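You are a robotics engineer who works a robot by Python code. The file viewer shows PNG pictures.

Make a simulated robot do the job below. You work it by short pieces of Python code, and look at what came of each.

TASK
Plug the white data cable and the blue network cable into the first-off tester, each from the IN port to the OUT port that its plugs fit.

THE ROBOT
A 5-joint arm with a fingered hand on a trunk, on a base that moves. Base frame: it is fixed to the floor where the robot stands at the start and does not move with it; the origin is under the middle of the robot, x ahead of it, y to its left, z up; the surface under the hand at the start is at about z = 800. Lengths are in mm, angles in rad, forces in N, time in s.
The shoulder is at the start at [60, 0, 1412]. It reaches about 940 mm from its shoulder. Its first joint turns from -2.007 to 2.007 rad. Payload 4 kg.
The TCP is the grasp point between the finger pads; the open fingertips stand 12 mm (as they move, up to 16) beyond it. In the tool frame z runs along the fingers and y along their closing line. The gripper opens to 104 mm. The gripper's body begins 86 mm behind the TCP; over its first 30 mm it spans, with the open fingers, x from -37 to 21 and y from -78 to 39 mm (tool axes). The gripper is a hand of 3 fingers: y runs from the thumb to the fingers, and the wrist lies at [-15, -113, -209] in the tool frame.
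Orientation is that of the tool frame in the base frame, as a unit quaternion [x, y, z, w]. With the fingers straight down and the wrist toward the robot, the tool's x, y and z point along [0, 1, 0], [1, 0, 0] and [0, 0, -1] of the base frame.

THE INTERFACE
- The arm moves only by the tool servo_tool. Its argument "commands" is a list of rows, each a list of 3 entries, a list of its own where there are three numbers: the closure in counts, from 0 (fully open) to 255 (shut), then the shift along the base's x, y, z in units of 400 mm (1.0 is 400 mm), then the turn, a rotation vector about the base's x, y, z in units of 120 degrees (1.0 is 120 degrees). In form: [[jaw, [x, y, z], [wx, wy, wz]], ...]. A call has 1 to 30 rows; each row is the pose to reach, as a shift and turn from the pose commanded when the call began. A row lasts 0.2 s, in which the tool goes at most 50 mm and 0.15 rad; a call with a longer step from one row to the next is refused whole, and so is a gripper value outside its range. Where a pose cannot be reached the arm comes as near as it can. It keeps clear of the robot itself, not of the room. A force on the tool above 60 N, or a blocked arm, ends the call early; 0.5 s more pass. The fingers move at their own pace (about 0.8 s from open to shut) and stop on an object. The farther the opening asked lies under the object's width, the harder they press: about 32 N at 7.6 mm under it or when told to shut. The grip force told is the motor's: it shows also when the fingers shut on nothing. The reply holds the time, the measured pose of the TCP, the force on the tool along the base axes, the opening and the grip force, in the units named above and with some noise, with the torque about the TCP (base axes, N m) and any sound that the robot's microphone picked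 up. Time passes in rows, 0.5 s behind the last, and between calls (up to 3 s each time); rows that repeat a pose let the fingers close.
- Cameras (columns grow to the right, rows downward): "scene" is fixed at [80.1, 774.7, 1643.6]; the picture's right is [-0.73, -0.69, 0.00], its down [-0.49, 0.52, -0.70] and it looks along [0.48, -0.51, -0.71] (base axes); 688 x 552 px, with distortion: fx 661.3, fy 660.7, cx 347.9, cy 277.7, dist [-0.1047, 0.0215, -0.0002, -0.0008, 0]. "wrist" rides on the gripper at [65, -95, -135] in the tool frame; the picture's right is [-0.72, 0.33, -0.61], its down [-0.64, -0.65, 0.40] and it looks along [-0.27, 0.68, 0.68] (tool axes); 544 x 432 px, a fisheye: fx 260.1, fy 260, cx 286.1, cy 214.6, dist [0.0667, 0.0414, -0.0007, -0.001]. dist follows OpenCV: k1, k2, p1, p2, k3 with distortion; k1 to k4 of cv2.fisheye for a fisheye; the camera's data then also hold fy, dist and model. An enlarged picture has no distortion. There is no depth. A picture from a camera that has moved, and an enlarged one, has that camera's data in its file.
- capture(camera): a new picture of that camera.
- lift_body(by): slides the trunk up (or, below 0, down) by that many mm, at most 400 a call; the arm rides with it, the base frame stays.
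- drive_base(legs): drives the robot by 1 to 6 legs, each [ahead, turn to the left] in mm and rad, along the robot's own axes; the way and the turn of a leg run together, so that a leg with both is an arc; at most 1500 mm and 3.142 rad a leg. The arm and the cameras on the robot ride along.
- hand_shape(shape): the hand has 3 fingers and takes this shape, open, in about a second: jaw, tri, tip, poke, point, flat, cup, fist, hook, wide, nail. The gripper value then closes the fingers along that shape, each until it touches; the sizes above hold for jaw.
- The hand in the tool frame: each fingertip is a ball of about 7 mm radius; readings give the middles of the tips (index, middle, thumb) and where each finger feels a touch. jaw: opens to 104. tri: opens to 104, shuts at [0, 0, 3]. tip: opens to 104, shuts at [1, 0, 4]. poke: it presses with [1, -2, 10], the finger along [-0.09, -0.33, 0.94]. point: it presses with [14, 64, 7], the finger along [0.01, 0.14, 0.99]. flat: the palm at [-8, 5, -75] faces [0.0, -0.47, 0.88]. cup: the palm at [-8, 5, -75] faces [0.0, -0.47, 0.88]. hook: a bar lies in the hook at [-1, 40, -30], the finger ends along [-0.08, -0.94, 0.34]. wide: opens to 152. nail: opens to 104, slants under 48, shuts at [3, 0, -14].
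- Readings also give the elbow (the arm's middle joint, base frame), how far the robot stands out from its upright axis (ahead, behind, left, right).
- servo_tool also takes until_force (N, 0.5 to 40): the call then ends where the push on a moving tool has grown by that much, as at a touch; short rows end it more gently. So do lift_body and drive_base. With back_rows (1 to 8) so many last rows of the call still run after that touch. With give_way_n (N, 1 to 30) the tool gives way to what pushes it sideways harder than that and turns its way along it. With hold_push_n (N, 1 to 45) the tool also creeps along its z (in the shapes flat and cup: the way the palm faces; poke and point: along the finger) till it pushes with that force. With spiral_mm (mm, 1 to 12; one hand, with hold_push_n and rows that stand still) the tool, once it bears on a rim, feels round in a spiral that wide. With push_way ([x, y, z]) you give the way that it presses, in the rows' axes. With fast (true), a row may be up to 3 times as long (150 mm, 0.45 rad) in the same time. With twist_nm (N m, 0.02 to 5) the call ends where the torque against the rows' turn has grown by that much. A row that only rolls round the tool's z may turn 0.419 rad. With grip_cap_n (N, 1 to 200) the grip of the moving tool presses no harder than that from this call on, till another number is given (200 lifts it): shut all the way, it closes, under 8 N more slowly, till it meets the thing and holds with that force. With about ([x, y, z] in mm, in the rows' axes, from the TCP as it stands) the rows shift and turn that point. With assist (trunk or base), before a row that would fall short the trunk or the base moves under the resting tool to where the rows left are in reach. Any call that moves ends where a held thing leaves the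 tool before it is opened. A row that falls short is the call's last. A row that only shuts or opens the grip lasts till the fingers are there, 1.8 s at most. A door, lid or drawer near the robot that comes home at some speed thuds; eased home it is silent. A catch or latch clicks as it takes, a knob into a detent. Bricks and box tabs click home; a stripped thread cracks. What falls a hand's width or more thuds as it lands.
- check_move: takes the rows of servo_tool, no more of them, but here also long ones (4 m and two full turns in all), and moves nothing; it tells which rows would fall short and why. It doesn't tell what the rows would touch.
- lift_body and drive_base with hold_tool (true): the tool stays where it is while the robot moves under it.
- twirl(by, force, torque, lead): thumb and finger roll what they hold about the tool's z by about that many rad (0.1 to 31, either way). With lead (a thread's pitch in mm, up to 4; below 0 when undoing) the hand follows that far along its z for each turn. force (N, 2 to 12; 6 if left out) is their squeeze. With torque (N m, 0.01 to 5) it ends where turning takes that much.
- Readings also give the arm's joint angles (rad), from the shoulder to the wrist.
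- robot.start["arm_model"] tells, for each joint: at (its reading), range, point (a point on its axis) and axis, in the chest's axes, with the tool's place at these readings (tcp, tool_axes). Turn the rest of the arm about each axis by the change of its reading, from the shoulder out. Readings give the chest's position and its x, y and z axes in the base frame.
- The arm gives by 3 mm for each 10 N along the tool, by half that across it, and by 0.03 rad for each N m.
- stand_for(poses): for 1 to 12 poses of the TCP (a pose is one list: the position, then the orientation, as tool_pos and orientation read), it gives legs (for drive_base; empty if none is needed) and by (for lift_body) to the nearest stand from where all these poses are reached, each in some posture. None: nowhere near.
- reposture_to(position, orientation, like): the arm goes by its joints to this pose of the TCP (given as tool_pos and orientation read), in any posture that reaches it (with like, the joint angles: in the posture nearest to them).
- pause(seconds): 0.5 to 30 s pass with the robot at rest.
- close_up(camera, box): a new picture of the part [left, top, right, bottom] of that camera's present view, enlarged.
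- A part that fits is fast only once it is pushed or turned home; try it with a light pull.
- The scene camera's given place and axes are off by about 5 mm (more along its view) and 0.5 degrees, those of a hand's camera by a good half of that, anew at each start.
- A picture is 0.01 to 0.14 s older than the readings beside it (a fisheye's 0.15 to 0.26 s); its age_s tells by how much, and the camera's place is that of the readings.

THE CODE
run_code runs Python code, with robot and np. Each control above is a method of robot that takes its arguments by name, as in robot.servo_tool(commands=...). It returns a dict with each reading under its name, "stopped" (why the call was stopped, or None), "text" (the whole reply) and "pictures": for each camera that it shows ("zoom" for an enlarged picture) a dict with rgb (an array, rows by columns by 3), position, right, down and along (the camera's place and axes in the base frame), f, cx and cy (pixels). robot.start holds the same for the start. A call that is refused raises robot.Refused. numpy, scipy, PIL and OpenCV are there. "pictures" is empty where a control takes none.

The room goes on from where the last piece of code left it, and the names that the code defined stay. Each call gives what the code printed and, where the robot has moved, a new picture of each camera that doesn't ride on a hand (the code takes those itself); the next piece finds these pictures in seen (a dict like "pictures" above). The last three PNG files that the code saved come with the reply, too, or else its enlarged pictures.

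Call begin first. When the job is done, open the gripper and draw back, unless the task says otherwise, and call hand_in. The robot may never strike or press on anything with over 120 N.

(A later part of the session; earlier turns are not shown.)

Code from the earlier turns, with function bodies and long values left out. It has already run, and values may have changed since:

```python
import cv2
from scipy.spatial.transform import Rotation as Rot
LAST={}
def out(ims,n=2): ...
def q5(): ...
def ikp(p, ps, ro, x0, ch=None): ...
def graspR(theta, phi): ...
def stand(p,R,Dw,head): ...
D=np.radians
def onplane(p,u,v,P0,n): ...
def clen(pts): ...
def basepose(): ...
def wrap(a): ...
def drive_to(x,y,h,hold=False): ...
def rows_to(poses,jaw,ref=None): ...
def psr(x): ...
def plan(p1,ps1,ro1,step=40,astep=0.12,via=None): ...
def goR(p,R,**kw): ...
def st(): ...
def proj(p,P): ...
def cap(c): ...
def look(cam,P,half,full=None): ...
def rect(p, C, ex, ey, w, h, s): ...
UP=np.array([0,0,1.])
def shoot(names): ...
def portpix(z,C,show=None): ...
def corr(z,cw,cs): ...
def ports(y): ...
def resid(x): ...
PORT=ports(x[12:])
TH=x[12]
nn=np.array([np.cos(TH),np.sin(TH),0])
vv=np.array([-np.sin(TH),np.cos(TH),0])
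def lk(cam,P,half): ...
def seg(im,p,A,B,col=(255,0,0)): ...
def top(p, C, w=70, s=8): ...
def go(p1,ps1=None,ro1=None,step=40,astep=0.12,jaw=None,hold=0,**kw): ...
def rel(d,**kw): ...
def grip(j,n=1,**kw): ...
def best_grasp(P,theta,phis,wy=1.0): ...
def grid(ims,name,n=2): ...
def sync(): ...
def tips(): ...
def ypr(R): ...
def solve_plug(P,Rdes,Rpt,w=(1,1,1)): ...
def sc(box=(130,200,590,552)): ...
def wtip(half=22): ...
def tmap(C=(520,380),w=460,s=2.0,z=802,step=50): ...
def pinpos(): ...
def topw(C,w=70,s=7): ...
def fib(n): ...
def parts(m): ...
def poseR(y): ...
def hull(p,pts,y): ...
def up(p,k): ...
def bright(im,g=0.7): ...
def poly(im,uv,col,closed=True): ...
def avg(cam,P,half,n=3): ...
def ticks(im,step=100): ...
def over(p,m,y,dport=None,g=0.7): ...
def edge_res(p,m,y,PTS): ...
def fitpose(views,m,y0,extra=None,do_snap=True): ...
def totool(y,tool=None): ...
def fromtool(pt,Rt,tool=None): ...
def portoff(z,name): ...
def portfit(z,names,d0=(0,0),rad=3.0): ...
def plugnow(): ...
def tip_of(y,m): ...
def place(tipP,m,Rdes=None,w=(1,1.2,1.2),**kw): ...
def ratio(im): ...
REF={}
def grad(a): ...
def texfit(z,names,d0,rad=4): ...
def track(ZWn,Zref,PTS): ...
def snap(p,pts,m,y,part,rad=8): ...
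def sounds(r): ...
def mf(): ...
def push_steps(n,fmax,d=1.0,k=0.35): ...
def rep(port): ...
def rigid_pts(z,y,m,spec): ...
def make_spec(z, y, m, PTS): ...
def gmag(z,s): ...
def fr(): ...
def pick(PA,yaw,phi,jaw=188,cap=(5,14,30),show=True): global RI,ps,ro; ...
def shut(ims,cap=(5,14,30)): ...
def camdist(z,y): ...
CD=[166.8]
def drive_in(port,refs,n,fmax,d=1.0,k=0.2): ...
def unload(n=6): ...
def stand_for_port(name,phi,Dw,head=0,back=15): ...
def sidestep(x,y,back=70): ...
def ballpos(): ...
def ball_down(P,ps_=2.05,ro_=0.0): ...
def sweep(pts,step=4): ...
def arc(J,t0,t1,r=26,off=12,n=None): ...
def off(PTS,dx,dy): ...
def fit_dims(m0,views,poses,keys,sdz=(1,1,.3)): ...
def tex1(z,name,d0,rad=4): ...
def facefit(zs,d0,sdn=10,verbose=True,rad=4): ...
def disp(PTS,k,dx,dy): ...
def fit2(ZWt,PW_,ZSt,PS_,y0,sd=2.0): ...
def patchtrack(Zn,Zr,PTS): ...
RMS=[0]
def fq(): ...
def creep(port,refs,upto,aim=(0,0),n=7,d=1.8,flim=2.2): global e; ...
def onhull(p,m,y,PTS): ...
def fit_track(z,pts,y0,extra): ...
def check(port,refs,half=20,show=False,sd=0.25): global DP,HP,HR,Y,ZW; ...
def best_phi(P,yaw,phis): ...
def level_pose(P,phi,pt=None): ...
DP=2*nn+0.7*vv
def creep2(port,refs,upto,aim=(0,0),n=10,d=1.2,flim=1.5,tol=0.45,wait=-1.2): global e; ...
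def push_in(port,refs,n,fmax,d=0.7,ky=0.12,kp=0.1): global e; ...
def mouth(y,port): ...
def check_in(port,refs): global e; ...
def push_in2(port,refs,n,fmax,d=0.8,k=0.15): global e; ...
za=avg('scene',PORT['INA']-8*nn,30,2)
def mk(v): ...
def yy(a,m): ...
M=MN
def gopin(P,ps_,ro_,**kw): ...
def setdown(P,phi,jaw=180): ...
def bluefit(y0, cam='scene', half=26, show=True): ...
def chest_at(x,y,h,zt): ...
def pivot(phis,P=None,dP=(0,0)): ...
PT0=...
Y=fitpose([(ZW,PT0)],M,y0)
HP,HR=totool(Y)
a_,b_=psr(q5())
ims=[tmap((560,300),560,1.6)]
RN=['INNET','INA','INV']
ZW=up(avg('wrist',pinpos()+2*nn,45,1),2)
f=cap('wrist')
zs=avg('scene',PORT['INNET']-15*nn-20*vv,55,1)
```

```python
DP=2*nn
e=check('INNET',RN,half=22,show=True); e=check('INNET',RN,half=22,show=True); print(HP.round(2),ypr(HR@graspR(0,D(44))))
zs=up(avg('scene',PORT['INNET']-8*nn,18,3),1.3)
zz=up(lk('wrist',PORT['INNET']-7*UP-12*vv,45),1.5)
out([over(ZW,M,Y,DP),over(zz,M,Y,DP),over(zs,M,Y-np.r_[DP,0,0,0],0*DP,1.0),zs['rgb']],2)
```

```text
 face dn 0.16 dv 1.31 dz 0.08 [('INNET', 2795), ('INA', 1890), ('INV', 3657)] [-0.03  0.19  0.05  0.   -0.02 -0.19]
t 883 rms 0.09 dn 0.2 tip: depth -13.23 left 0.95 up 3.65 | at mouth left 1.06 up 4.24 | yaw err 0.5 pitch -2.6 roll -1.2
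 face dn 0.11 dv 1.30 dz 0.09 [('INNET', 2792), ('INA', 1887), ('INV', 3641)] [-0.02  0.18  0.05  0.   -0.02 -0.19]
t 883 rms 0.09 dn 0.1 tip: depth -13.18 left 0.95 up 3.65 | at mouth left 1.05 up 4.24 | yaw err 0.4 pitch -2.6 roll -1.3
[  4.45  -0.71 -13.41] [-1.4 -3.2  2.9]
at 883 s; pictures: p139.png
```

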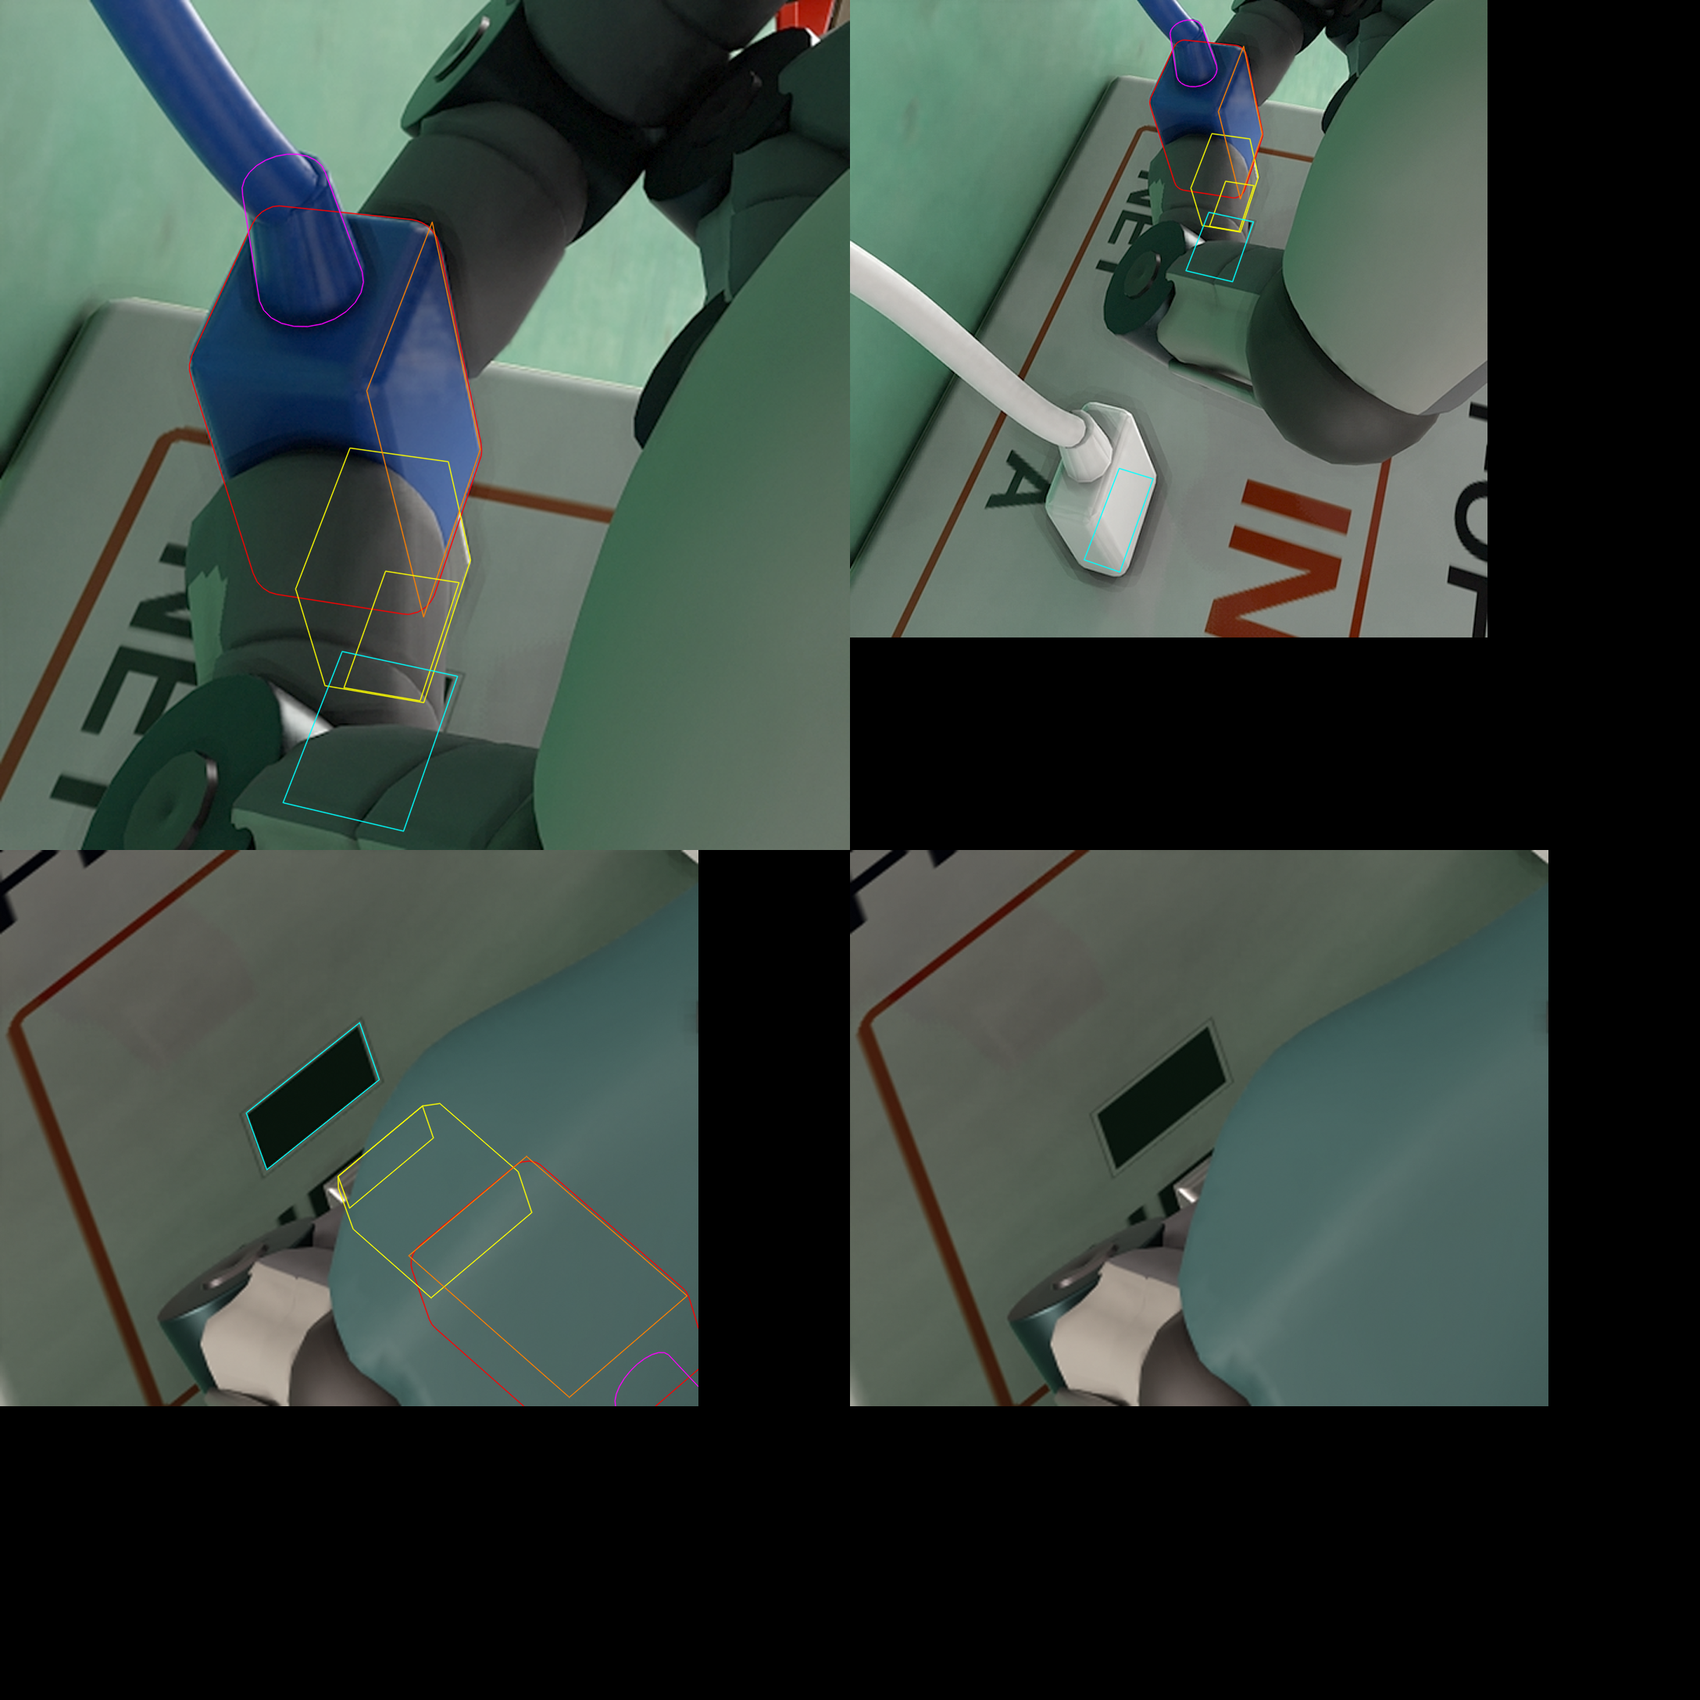

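```python
CD[0]+=1.2
e=check('INNET',RN,half=22)
sync(); r=place(PORT['INNET']+DP-6*nn,M,step=3,astep=0.03,hold=3); st(); tips()
e=check('INNET',RN,half=22,show=True)
def sview(port,half=12):
    zs=avg('scene',PORT[port]-3*nn,half,3); u,v=proj(zs,PORT[port]-2*nn)[0]; zs=up(zs,3); u,v=int(u*3),int(v*3)
    a=over(zs,M,Y-np.r_[DP,0,0,0],0*DP,0.8); b=bright(zs['rgb'],0.8); s_=(slice(max(v-400,0),v+400),slice(max(u-400,0),u+400))
    return [a[s_],b[s_]]
out(sview('INNET'),2)
out([over(ZW,M,Y,DP)],1)
```

```text
t 883 rms 0.07 dn 0.1 tip: depth -12.40 left 1.51 up 3.36 | at mouth left 1.54 up 3.96 | yaw err 0.2 pitch -2.8 roll -0.6
plug ypr [ 0.7 -0.8 -0.9] q [-0.92  1.15  1.03  0.01 -0.95]
pos [631.1, 552.0, 832.7] q [-0.922  1.154  1.033  0.009 -0.953] F [0.05, 0.14, -0.05] T [0.02, -0.02, 0.02] gap 7.5 27.8 chest [52.6, -63.9, 1068.3]
tips [4.7, 11.4, -13.3] [3.2, -13.6, -14.2] touch [[-0.1, 6.0, -8.3], None, [1.5, -9.0, -8.8]]
 face dn -0.10 dv 2.14 dz 0.53 [('INNET', 2466), ('INA', 1845), ('INV', 3843)] [-0.01  0.17  0.03  0.   -0.01 -0.18]
t 884 rms 0.08 dn -0.1 tip: depth -6.20 left -0.46 up 0.03 | at mouth left -0.59 up 0.14 | yaw err -1.2 pitch -1.1 roll -1.1
at 884 s; pictures: scene, p140.png, p141.png
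```

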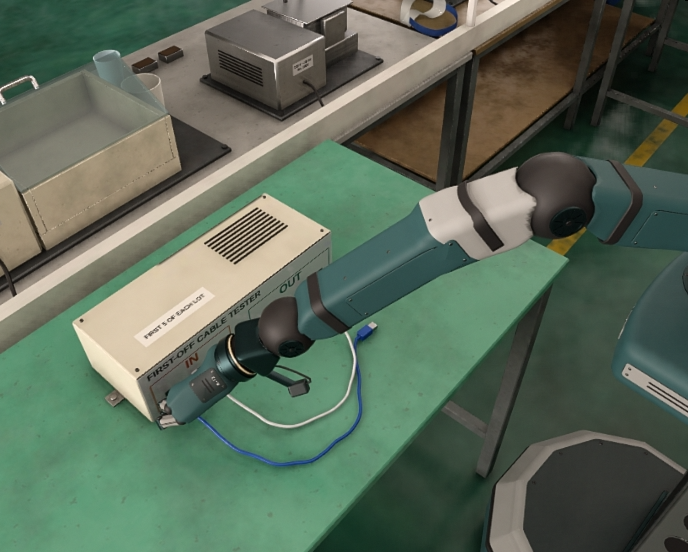

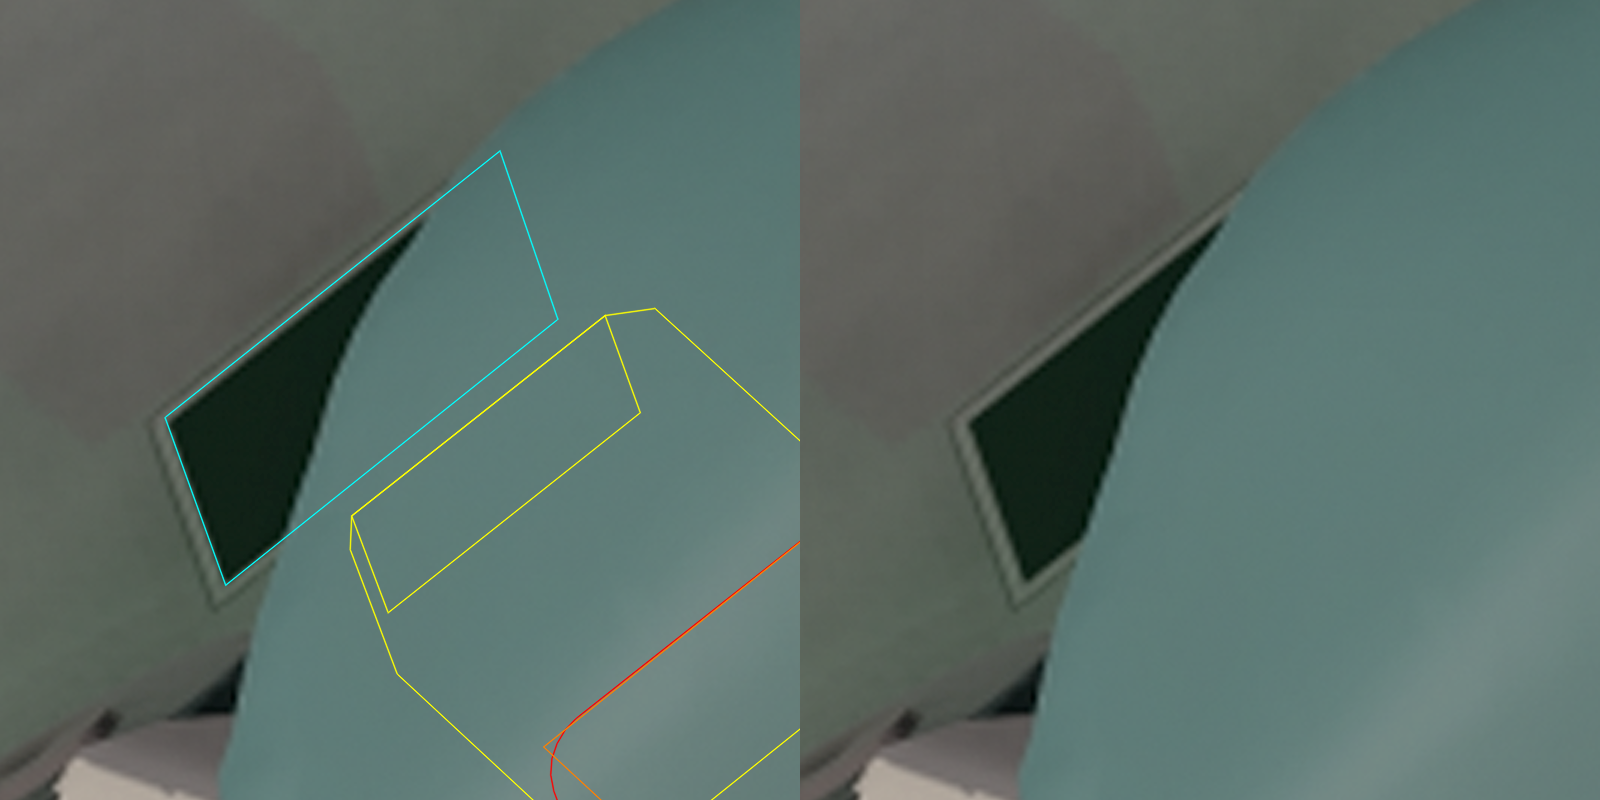

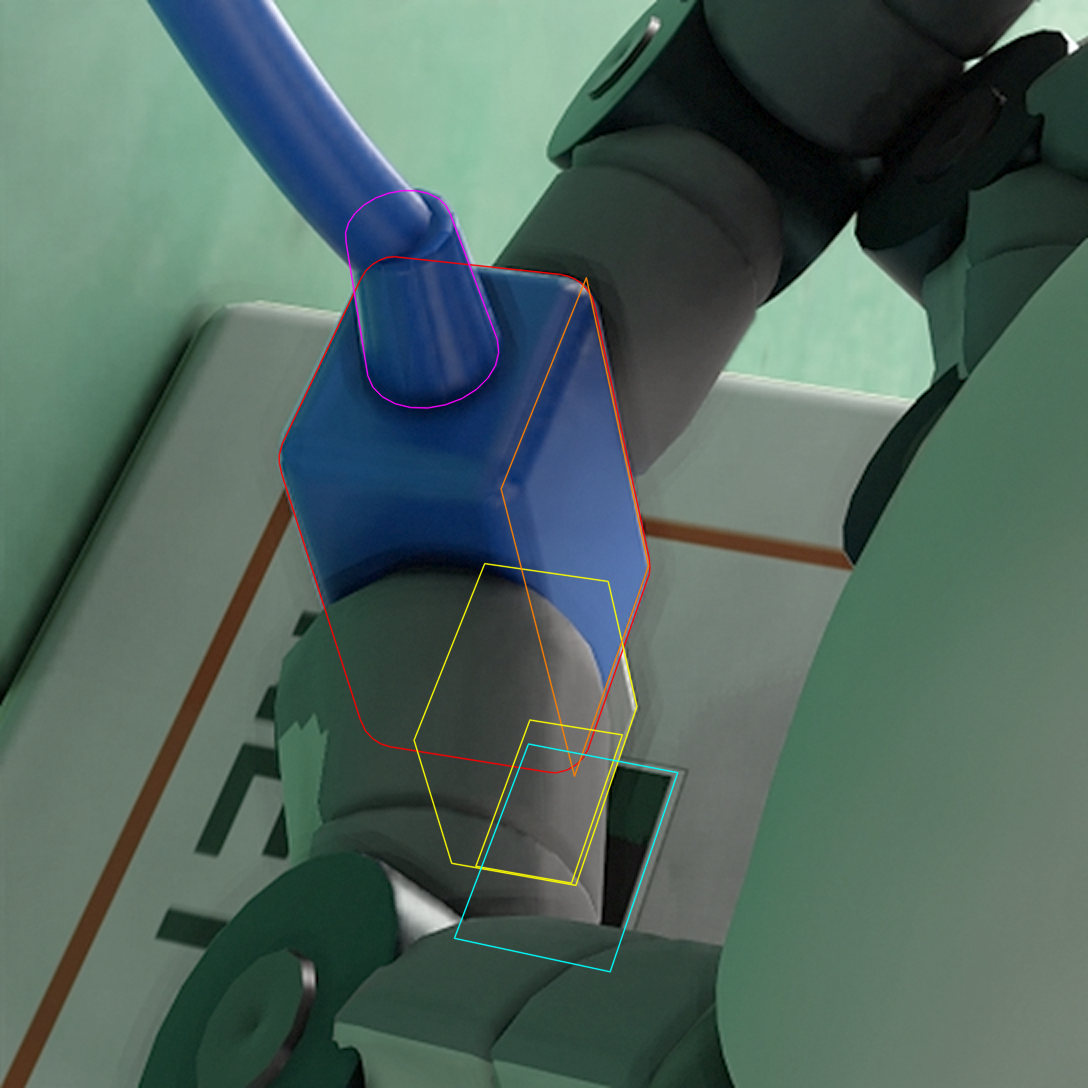

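```python
check.__defaults__=(22,False,0.25)
creep2('INNET',RN,3.0,aim=(0,0),n=10,d=1.5,flim=2.0,tol=0.7,wait=-1.5); tips()
out([over(ZW,M,Y,DP)],1)
```

```text
F along 0.3 left -0.0 up -0.8 [633.5, 553.0, 833.6] []
t 886 rms 0.08 dn 1.0 tip: depth -4.82 left 0.15 up -0.33 | at mouth left 0.05 up -0.23 | yaw err -1.1 pitch -1.1 roll -1.2
  F along 0.1 left 0.2 up -0.2 [635.1, 553.9, 833.5] []
t 887 rms 0.09 dn 0.2 tip: depth -2.85 left 0.33 up -0.41 | at mouth left 0.26 up -0.34 | yaw err -1.4 pitch -1.3 roll -1.3
  F along 0.1 left -0.1 up -0.3 [636.0, 552.3, 833.5] []
t 888 rms 0.08 dn -0.2 tip: depth -1.43 left -0.60 up -0.07 | at mouth left -0.64 up -0.04 | yaw err -1.4 pitch -1.3 roll -1.1
  F along 0.2 left -0.1 up 0.2 [638.9, 555.5, 833.2] []
t 890 rms 0.08 dn -0.6 tip: depth -0.05 left -0.19 up -0.64 | at mouth left -0.19 up -0.64 | yaw err -1.4 pitch -1.4 roll -1.2
  F along 0.3 left -0.2 up -1.0 [639.8, 554.9, 836.4] []
t 891 rms 0.10 dn 0.3 tip: depth 1.21 left 0.27 up 0.43 | at mouth left 0.30 up 0.42 | yaw err -1.5 pitch -0.3 roll -0.6
  F along 2.3 left -0.7 up 0.1 [640.1, 552.8, 834.3] []
t 892 rms 0.11 dn -0.2 tip: depth 2.59 left -0.14 up 0.34 | at mouth left -0.06 up 0.29 | yaw err -1.8 pitch -1.0 roll -1.2
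tips [4.7, 11.4, -13.3] [3.2, -13.6, -14.2] touch [[0.2, 6.4, -8.5], None, [0.7, -9.3, -9.4]]
at 892 s; pictures: scene, p142.png
```

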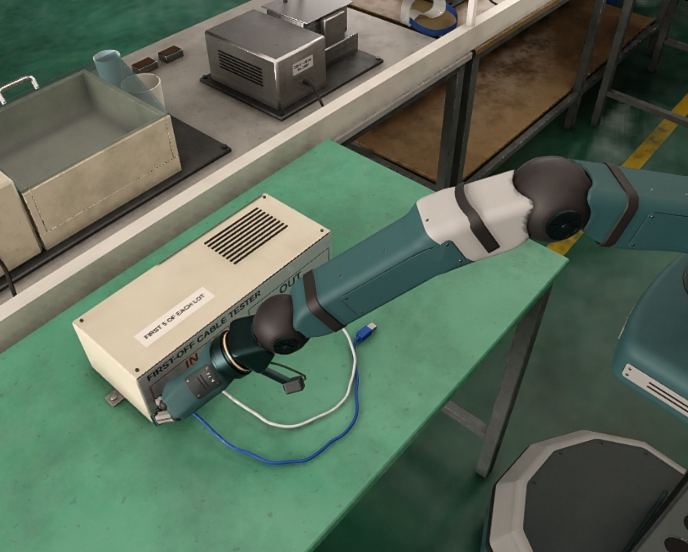

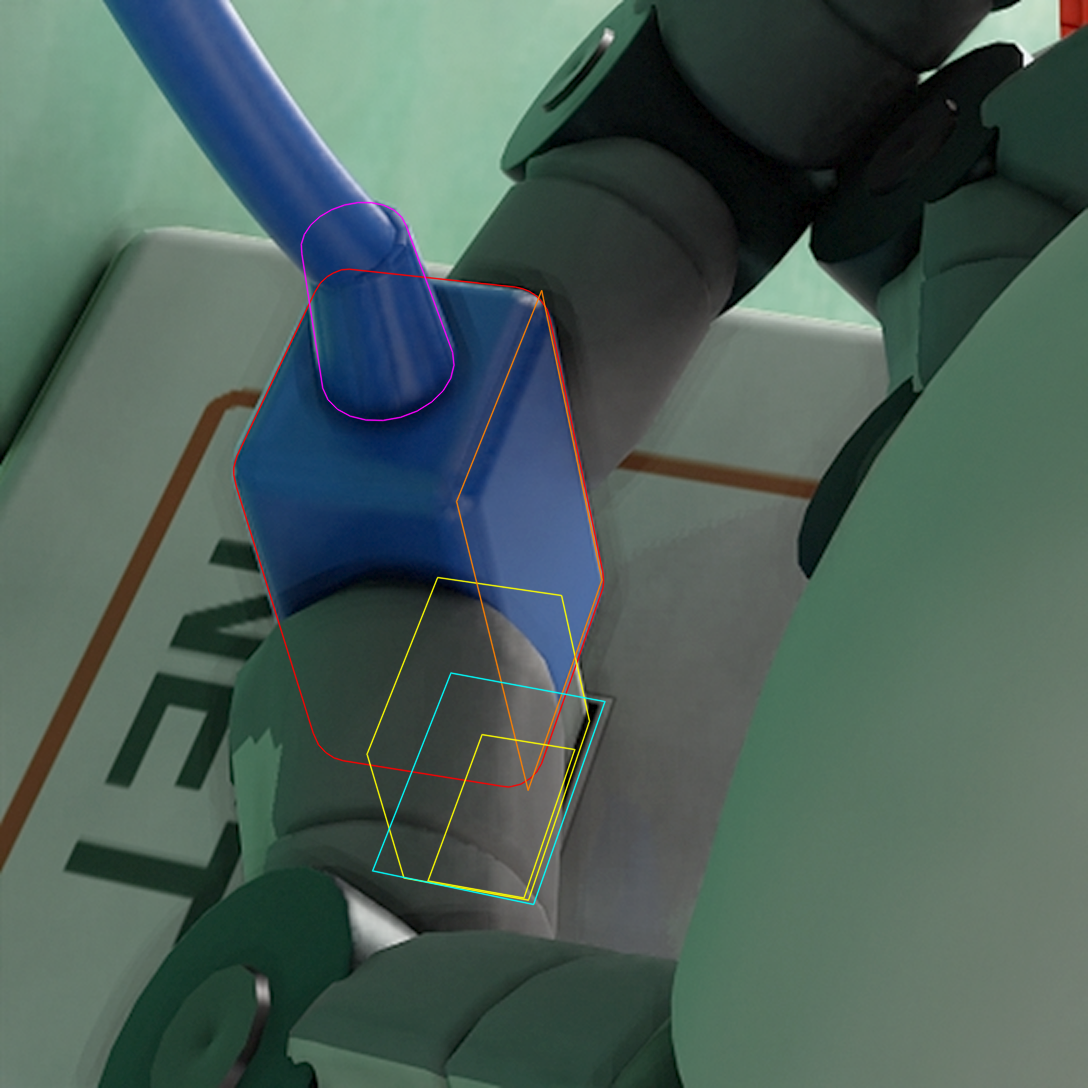

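```python
def push_in2(port,refs,n,fmax,d=0.8,k=0.15):
    global e
    for i in range(n):
        F=np.array(LAST.get('mean force',[0,0,0])); lat=F-nn*(F@nn)
        r=rel(d*nn+np.clip(k*lat,-.7,.7),step=1); s=sounds(r); F=mf(); s+=sounds(LAST); print('F along %.1f left %.1f up %.1f'%(-F@nn,F@vv,F[2]),LAST['tool_pos'],LAST['finger_force'],LAST.get('touch')); e=check_in(port,refs)
        if s: print('SOUND',s); break
        T=LAST.get('touch') or [None]*3
        if T[1] is not None or any(t is not None and abs(t[1])>14 for t in T): print('other touch'); break
        if -F@nn>fmax or abs(Y[4])>8 or abs(Y[3]-np.degrees(TH))>8 or RMS[0]>0.17: break
    out([over(ZW,M,Y,DP)[100:1000,100:1000]],1)
push_in2('INNET',RN,8,11,d=1.1)
```

```text
F along 3.1 left -2.2 up -0.4 [640.4, 553.0, 834.4] 28.5 [[-0.2, 5.8, -8.5], None, [1.2, -8.6, -8.8]]
t 894 rms 0.09 dn -0.3 tip: depth 2.93 left 0.01 up 0.40 | at mouth left 0.11 up 0.34 | yaw err -2.0 pitch -1.1 roll -0.6
     -> true depth 2.78 (of 12.7), up 0.41
F along 4.2 left -0.4 up -0.6 [641.3, 554.4, 834.2] 28.1 [[0.1, 5.9, -7.5], None, [1.4, -9.2, -8.5]]
t 895 rms 0.08 dn -0.1 tip: depth 3.76 left -0.33 up 0.50 | at mouth left -0.19 up 0.46 | yaw err -2.2 pitch -0.7 roll -1.1
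     -> true depth 4.02 (of 12.7), up 0.35
F along 3.3 left 0.5 up 0.5 [644.0, 554.2, 832.8] 28.5 [[0.3, 5.6, -7.7], None, [0.8, -8.3, -9.0]]
t 897 rms 0.14 dn 0.0 tip: depth 6.01 left -1.92 up 0.35 | at mouth left -1.43 up 0.15 | yaw err -4.6 pitch -1.9 roll -0.4
     -> true depth 8.02 (of 12.7), up -0.70
F along 4.1 left -1.2 up 0.6 [644.4, 554.4, 833.0] 28.2 [[-0.4, 6.2, -7.6], None, [0.6, -9.2, -8.7]]
t 898 rms 0.17 dn 0.0 tip: depth 8.16 left -0.83 up -0.42 | at mouth left 0.05 up -0.71 | yaw err -6.2 pitch -2.1 roll 2.0
     -> true depth 8.10 (of 12.7), up -0.68
at 898 s; pictures: scene, p143.png
```

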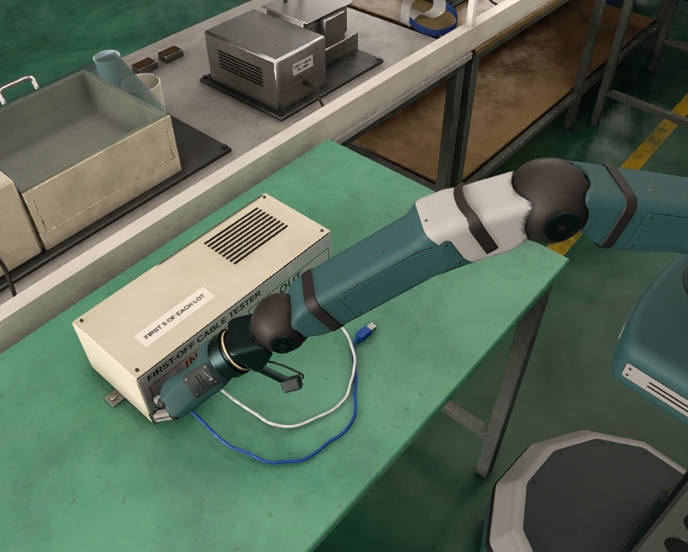

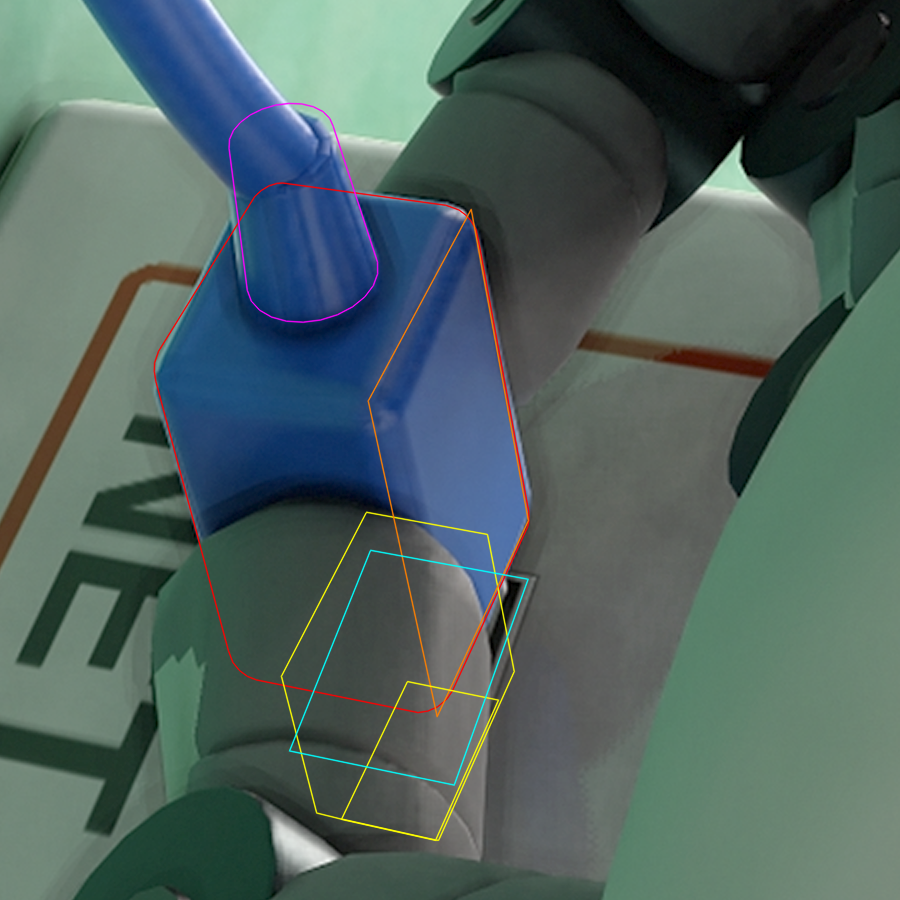

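```python
PT0={k:v for k,v in PT0.items() if k!='shell'}; CD[0]=163.9
HP=np.array([3.2,-1.0,-12.6]); HR=Rot.from_euler('ZYX',[-1,-3,2],degrees=True).as_matrix()@graspR(0,D(44)).T
e=check_in('INNET',RN); e=check_in('INNET',RN)
push_in2('INNET',RN,7,12,d=1.1)
```

```text
t 898 rms 0.12 dn 0.1 tip: depth 6.29 left -0.79 up 0.23 | at mouth left -0.49 up 0.09 | yaw err -2.7 pitch -1.3 roll 0.1
     -> true depth 6.98 (of 12.7), up -0.20
t 898 rms 0.13 dn 0.0 tip: depth 6.92 left -0.58 up 0.07 | at mouth left -0.17 up -0.12 | yaw err -3.3 pitch -1.6 roll 0.8
     -> true depth 7.16 (of 12.7), up -0.22
F along 6.2 left -0.8 up 0.1 [645.1, 555.5, 834.2] 28.3 [[-0.6, 6.3, -8.2], None, [0.4, -8.2, -8.9]]
t 899 rms 0.11 dn 0.6 tip: depth 7.81 left -0.34 up 0.06 | at mouth left 0.19 up -0.13 | yaw err -3.9 pitch -1.4 roll 1.6
     -> true depth 7.54 (of 12.7), up -0.01
F along 7.8 left 0.1 up 0.2 [645.3, 554.8, 833.1] 27.7 [[0.0, 6.1, -7.0], None, [1.2, -8.9, -8.7]]
t 901 rms 0.09 dn -0.7 tip: depth 8.03 left -0.23 up 0.04 | at mouth left 0.24 up -0.08 | yaw err -3.4 pitch -0.9 roll 1.8
     -> true depth 7.68 (of 12.7), up 0.06
F along 10.5 left -1.6 up 0.1 [647.8, 555.2, 833.6] 28.0 [[-0.1, 6.3, -7.4], None, [0.5, -8.9, -9.2]]
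t 903 rms 0.09 dn 0.8 tip: depth 8.58 left -0.34 up -0.02 | at mouth left 0.22 up -0.09 | yaw err -3.7 pitch -0.4 roll 2.0
     -> true depth 8.27 (of 12.7), up 0.04
F along 12.7 left 0.2 up -0.0 [648.2, 555.1, 833.7] 28.1 [[0.4, 6.1, -8.1], None, [1.1, -9.1, -9.3]]
t 904 rms 0.07 dn 0.8 tip: depth 8.68 left -0.51 up 0.09 | at mouth left 0.03 up 0.07 | yaw err -3.6 pitch -0.1 roll 1.9
     -> true depth 8.64 (of 12.7), up 0.09
at 904 s; pictures: scene, p144.png
```

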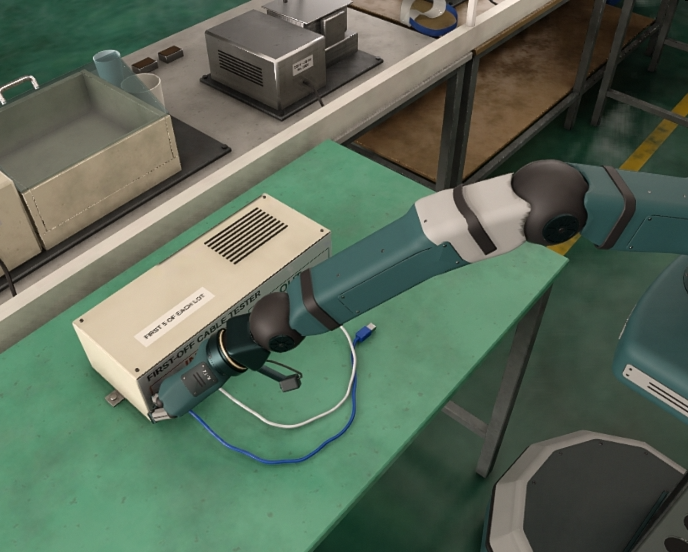

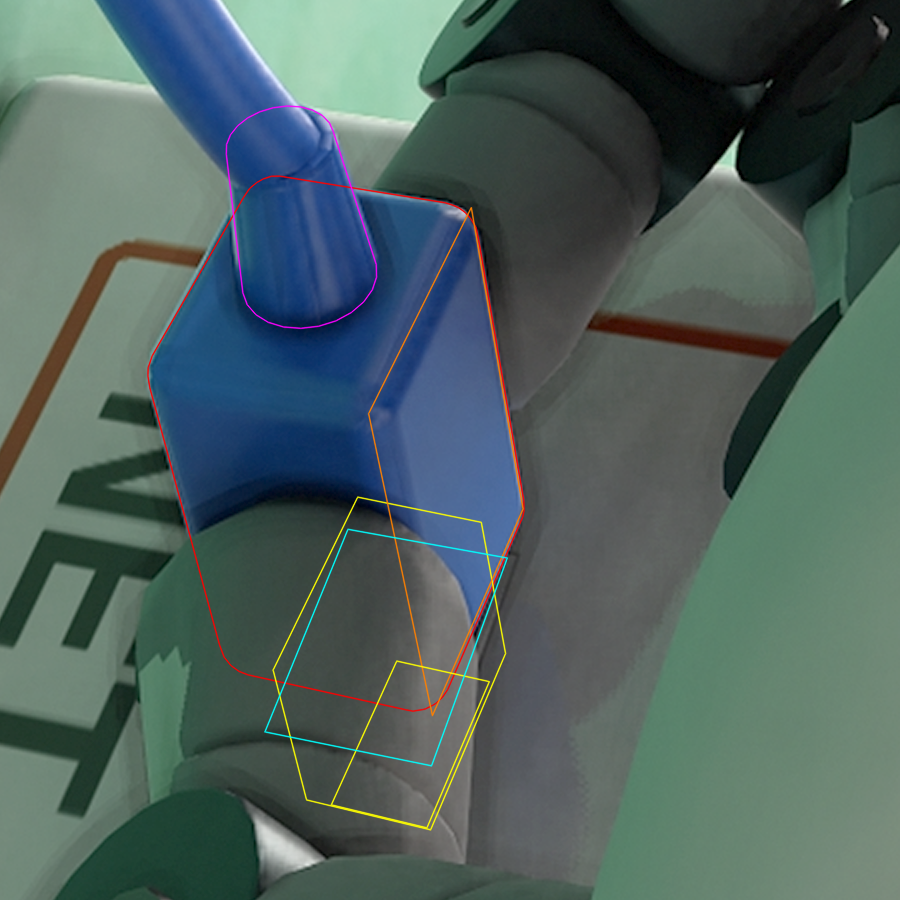

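```python
push_in2('INNET',RN,7,18,d=1.0)
zz=up(lk('wrist',PORT['INNET']-15*nn-25*vv,45),1.5)
out([bright(zz['rgb'],0.8)],1)
```

```text
F along 11.7 left 2.6 up -0.4 [647.0, 554.2, 834.7] 28.3 [[-0.1, 5.9, -8.0], None, [1.2, -9.1, -8.9]]
t 906 rms 0.07 dn 0.9 tip: depth 8.69 left -0.56 up 0.12 | at mouth left -0.04 up 0.12 | yaw err -3.4 pitch -0.0 roll 1.9
     -> true depth 8.75 (of 12.7), up 0.09
F along 14.1 left 0.7 up -0.3 [647.4, 554.2, 834.7] 28.4 [[0.3, 6.2, -8.2], None, [0.6, -8.0, -9.1]]
t 908 rms 0.07 dn -0.6 tip: depth 9.17 left -0.38 up 0.14 | at mouth left 0.16 up 0.11 | yaw err -3.3 pitch -0.2 roll 1.7
     -> true depth 8.94 (of 12.7), up 0.21
F along 12.6 left 0.5 up 1.0 [649.2, 553.5, 834.2] 27.6 [[-0.1, 5.4, -7.8], None, [1.0, -8.8, -8.6]]
t 910 rms 0.09 dn -0.4 tip: depth 10.30 left -0.74 up 0.08 | at mouth left -0.11 up 0.01 | yaw err -3.5 pitch -0.4 roll 1.3
     -> true depth 10.45 (of 12.7), up -0.05
F along 9.4 left -0.4 up 1.0 [651.3, 555.2, 835.4] 28.2 [[-1.2, 6.2, -7.8], None, [1.5, -9.0, -9.4]]
t 912 rms 0.08 dn 0.4 tip: depth 12.50 left -0.72 up 0.10 | at mouth left 0.15 up 0.12 | yaw err -3.9 pitch 0.1 roll 2.0
     -> true depth 12.29 (of 12.7), up 0.21
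SOUND ['heard: snap']
at 912 s; pictures: scene, p145.png, p146.png
```

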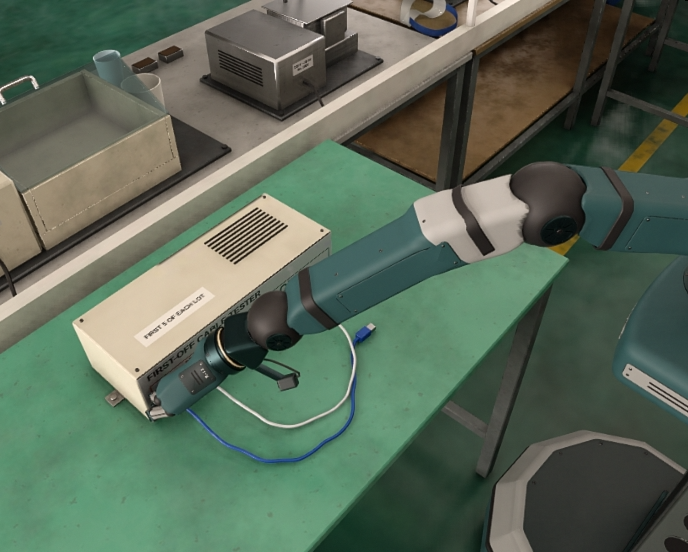

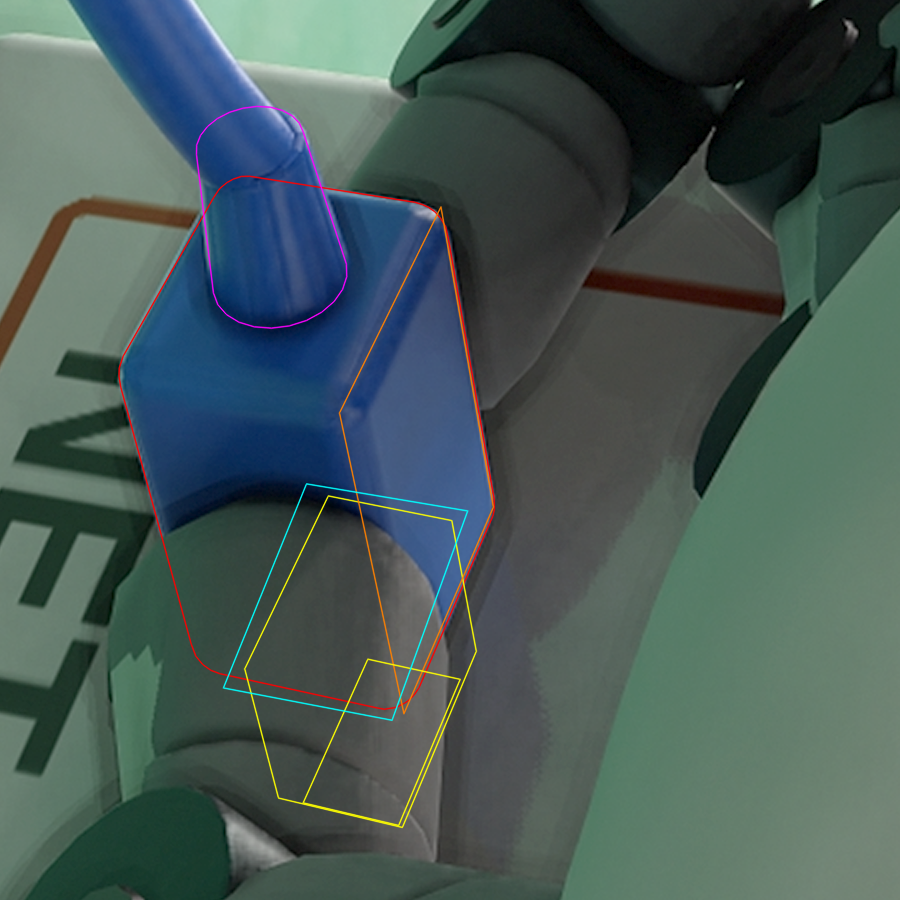

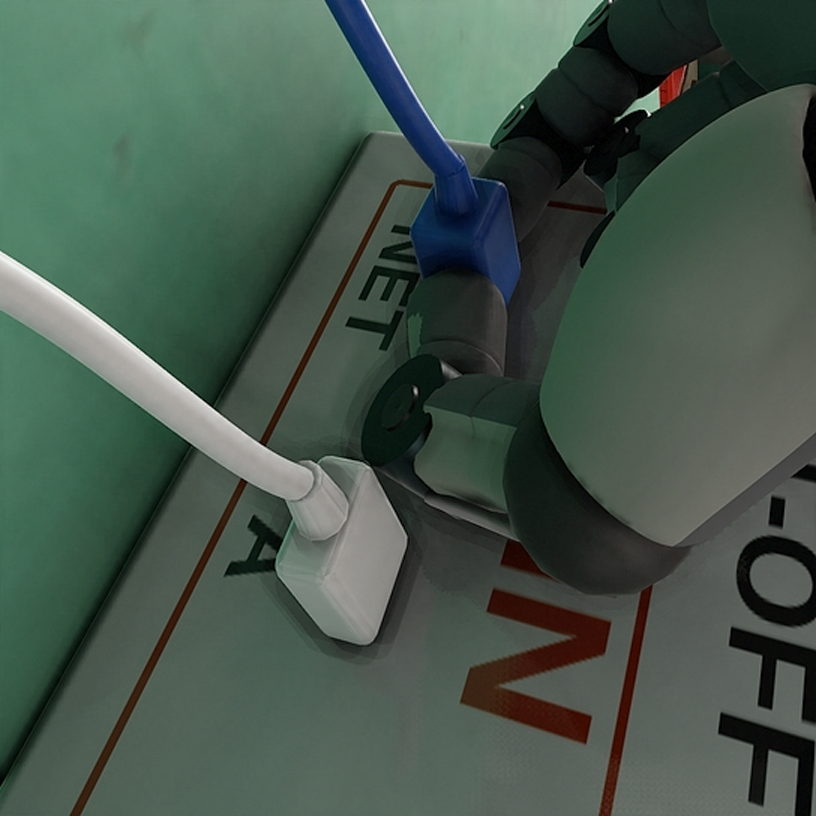

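```python
push_in2('INNET',RN,3,13.5,d=1.0)
for i in range(9):
    F=np.array(LAST['mean force'])
    if np.linalg.norm(F)<3: break
    rel(np.clip(0.2*F,-1.3,1.3),step=1); fr()
e=check_in('INNET',RN)
r=grip(210,3); st(); tips()
r=rel(-3*nn+10*UP,step=2.5,hold=2); st(); tips()
r=rel(-8*nn+15*UP,step=5); r=rel(-30*nn+60*UP,step=12,hold=2); st()
zw=lk('wrist',PORT['INNET']-8*nn-20*vv,50)
out([bright(up(zw,1.5)['rgb'],0.7)],1)
```

```text
F along 10.2 left 2.1 up -0.5 [651.4, 555.1, 835.5] 27.9 [[0.4, 5.9, -7.8], None, [0.8, -9.1, -8.5]]
t 914 rms 0.07 dn 0.5 tip: depth 12.31 left -0.74 up 0.11 | at mouth left 0.00 up 0.21 | yaw err -3.4 pitch 0.5 roll 1.7
     -> true depth 12.31 (of 12.7), up 0.21
F along 14.9 left -2.7 up -0.9 [651.3, 555.3, 835.3] 27.7 [[-0.5, 6.7, -7.7], None, [1.7, -8.5, -9.4]]
t 915 rms 0.08 dn 0.0 tip: depth 12.45 left -0.83 up 0.16 | at mouth left -0.02 up 0.23 | yaw err -3.8 pitch 0.3 roll 2.2
     -> true depth 12.47 (of 12.7), up 0.22
F along 10.3 left 1.4 up -1.8 pos [651.1, 555.2, 835.3] grip 7.0 28.2 [2.9, 10.9, -13.9] [3.1, -14.0, -14.1]
F along 6.1 left -0.2 up 1.3 pos [650.9, 555.1, 835.2] grip 7.3 27.8 [2.9, 10.9, -13.9] [3.1, -14.0, -14.1]
F along 4.4 left -1.3 up 0.0 pos [650.8, 555.1, 835.2] grip 7.3 28.1 [2.9, 10.9, -13.9] [3.1, -14.0, -14.1]
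F along 1.7 left -1.2 up 0.2 pos [649.1, 554.0, 834.4] grip 6.9 27.8 [2.8, 11.3, -11.4] [3.1, -14.0, -14.1]
t 921 rms 0.09 dn 1.3 tip: depth 12.26 left -0.71 up 0.28 | at mouth left -0.19 up 0.31 | yaw err -2.4 pitch 0.1 roll -0.2
     -> true depth 12.54 (of 12.7), up 0.19
pos [652.4, 553.6, 835.4] q [-0.904  1.199  0.93   0.068 -0.948] F [-1.21, 2.09, 1.51] T [-0.09, 0.05, -0.03] gap 21.2 0.1 chest [52.2, -65.1, 1068.9]
tips [2.4, 16.0, -12.3] [1.0, -21.9, -15.8] touch [None, None, [3.1, -44.2, -12.7]]
pos [648.5, 553.5, 843.7] q [-0.906  1.175  0.955  0.068 -0.953] F [-0.19, -0.09, -0.06] T [-0.03, 0.01, 0.02] gap 18.7 0.0 chest [52.3, -65.1, 1068.9]
tips [2.2, 17.1, -13.3] [2.4, -16.6, -15.3] touch None
pos [609.6, 552.8, 917.7] q [-0.941  0.953  1.166  0.073 -0.949] F [-0.09, -0.43, 0.42] T [-0.01, 0.0, 0.0] gap 18.4 0.0 chest [52.4, -65.0, 1068.9]
at 927 s; pictures: scene, p147.png, p148.png
```

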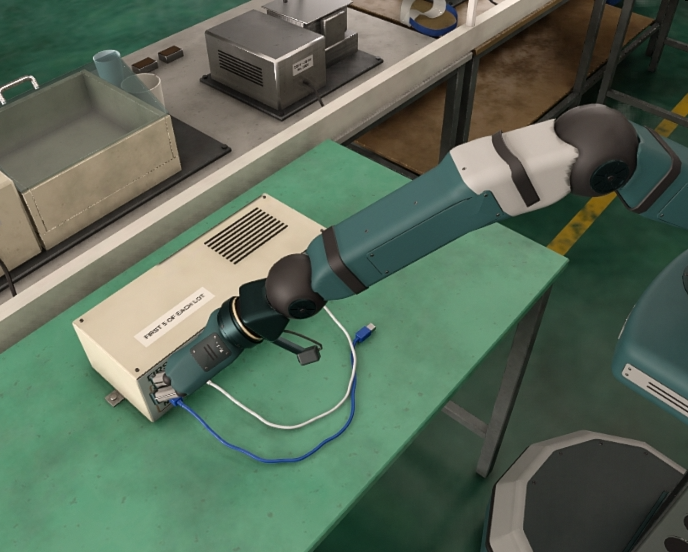

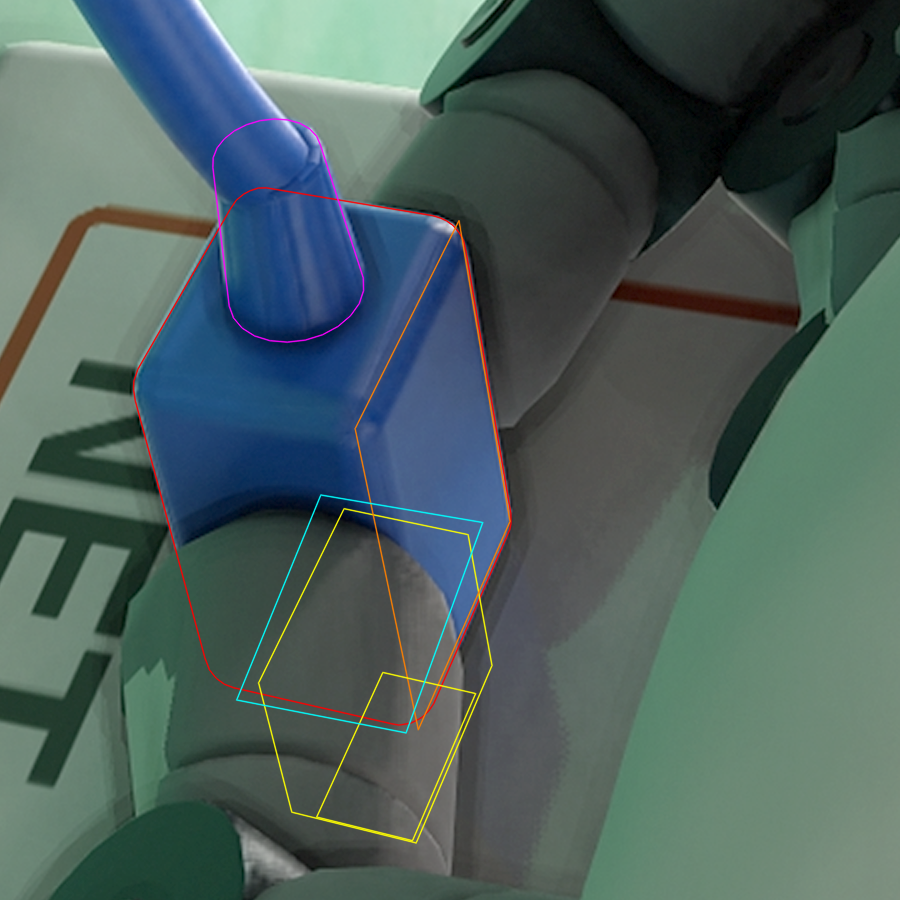

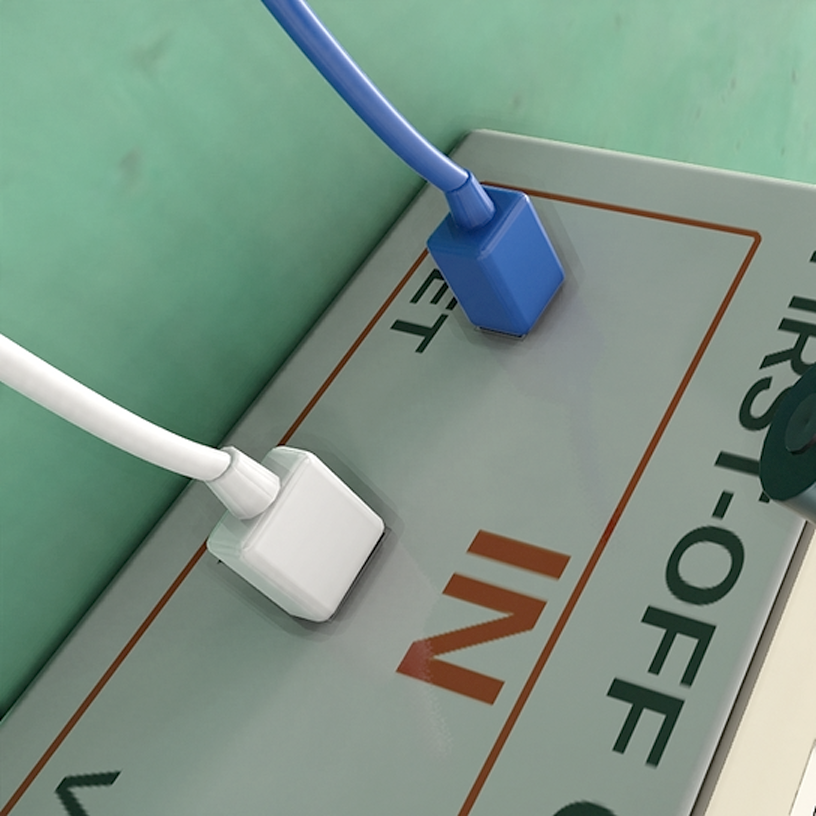

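```python
go([560,500,1000],step=30); go([540,20,1020],2.3,-0.6,step=40)
za2=avg('scene',PORT['INA']-8*nn,30,2); zn=avg('scene',PORT['INNET']-8*nn,30,2)
YN1,a=bluefit([540,252,806,-78])
out([za['rgb'],za2['rgb'],zn['rgb'],cv2.resize(a,(688,552))],2)
out([tmap((560,330),460,1.8)],1)
```

```text
blue plug [534.7 258.  806.4 -91.4   0.    0. ]
at 932 s; pictures: scene, p149.png, p150.png
```

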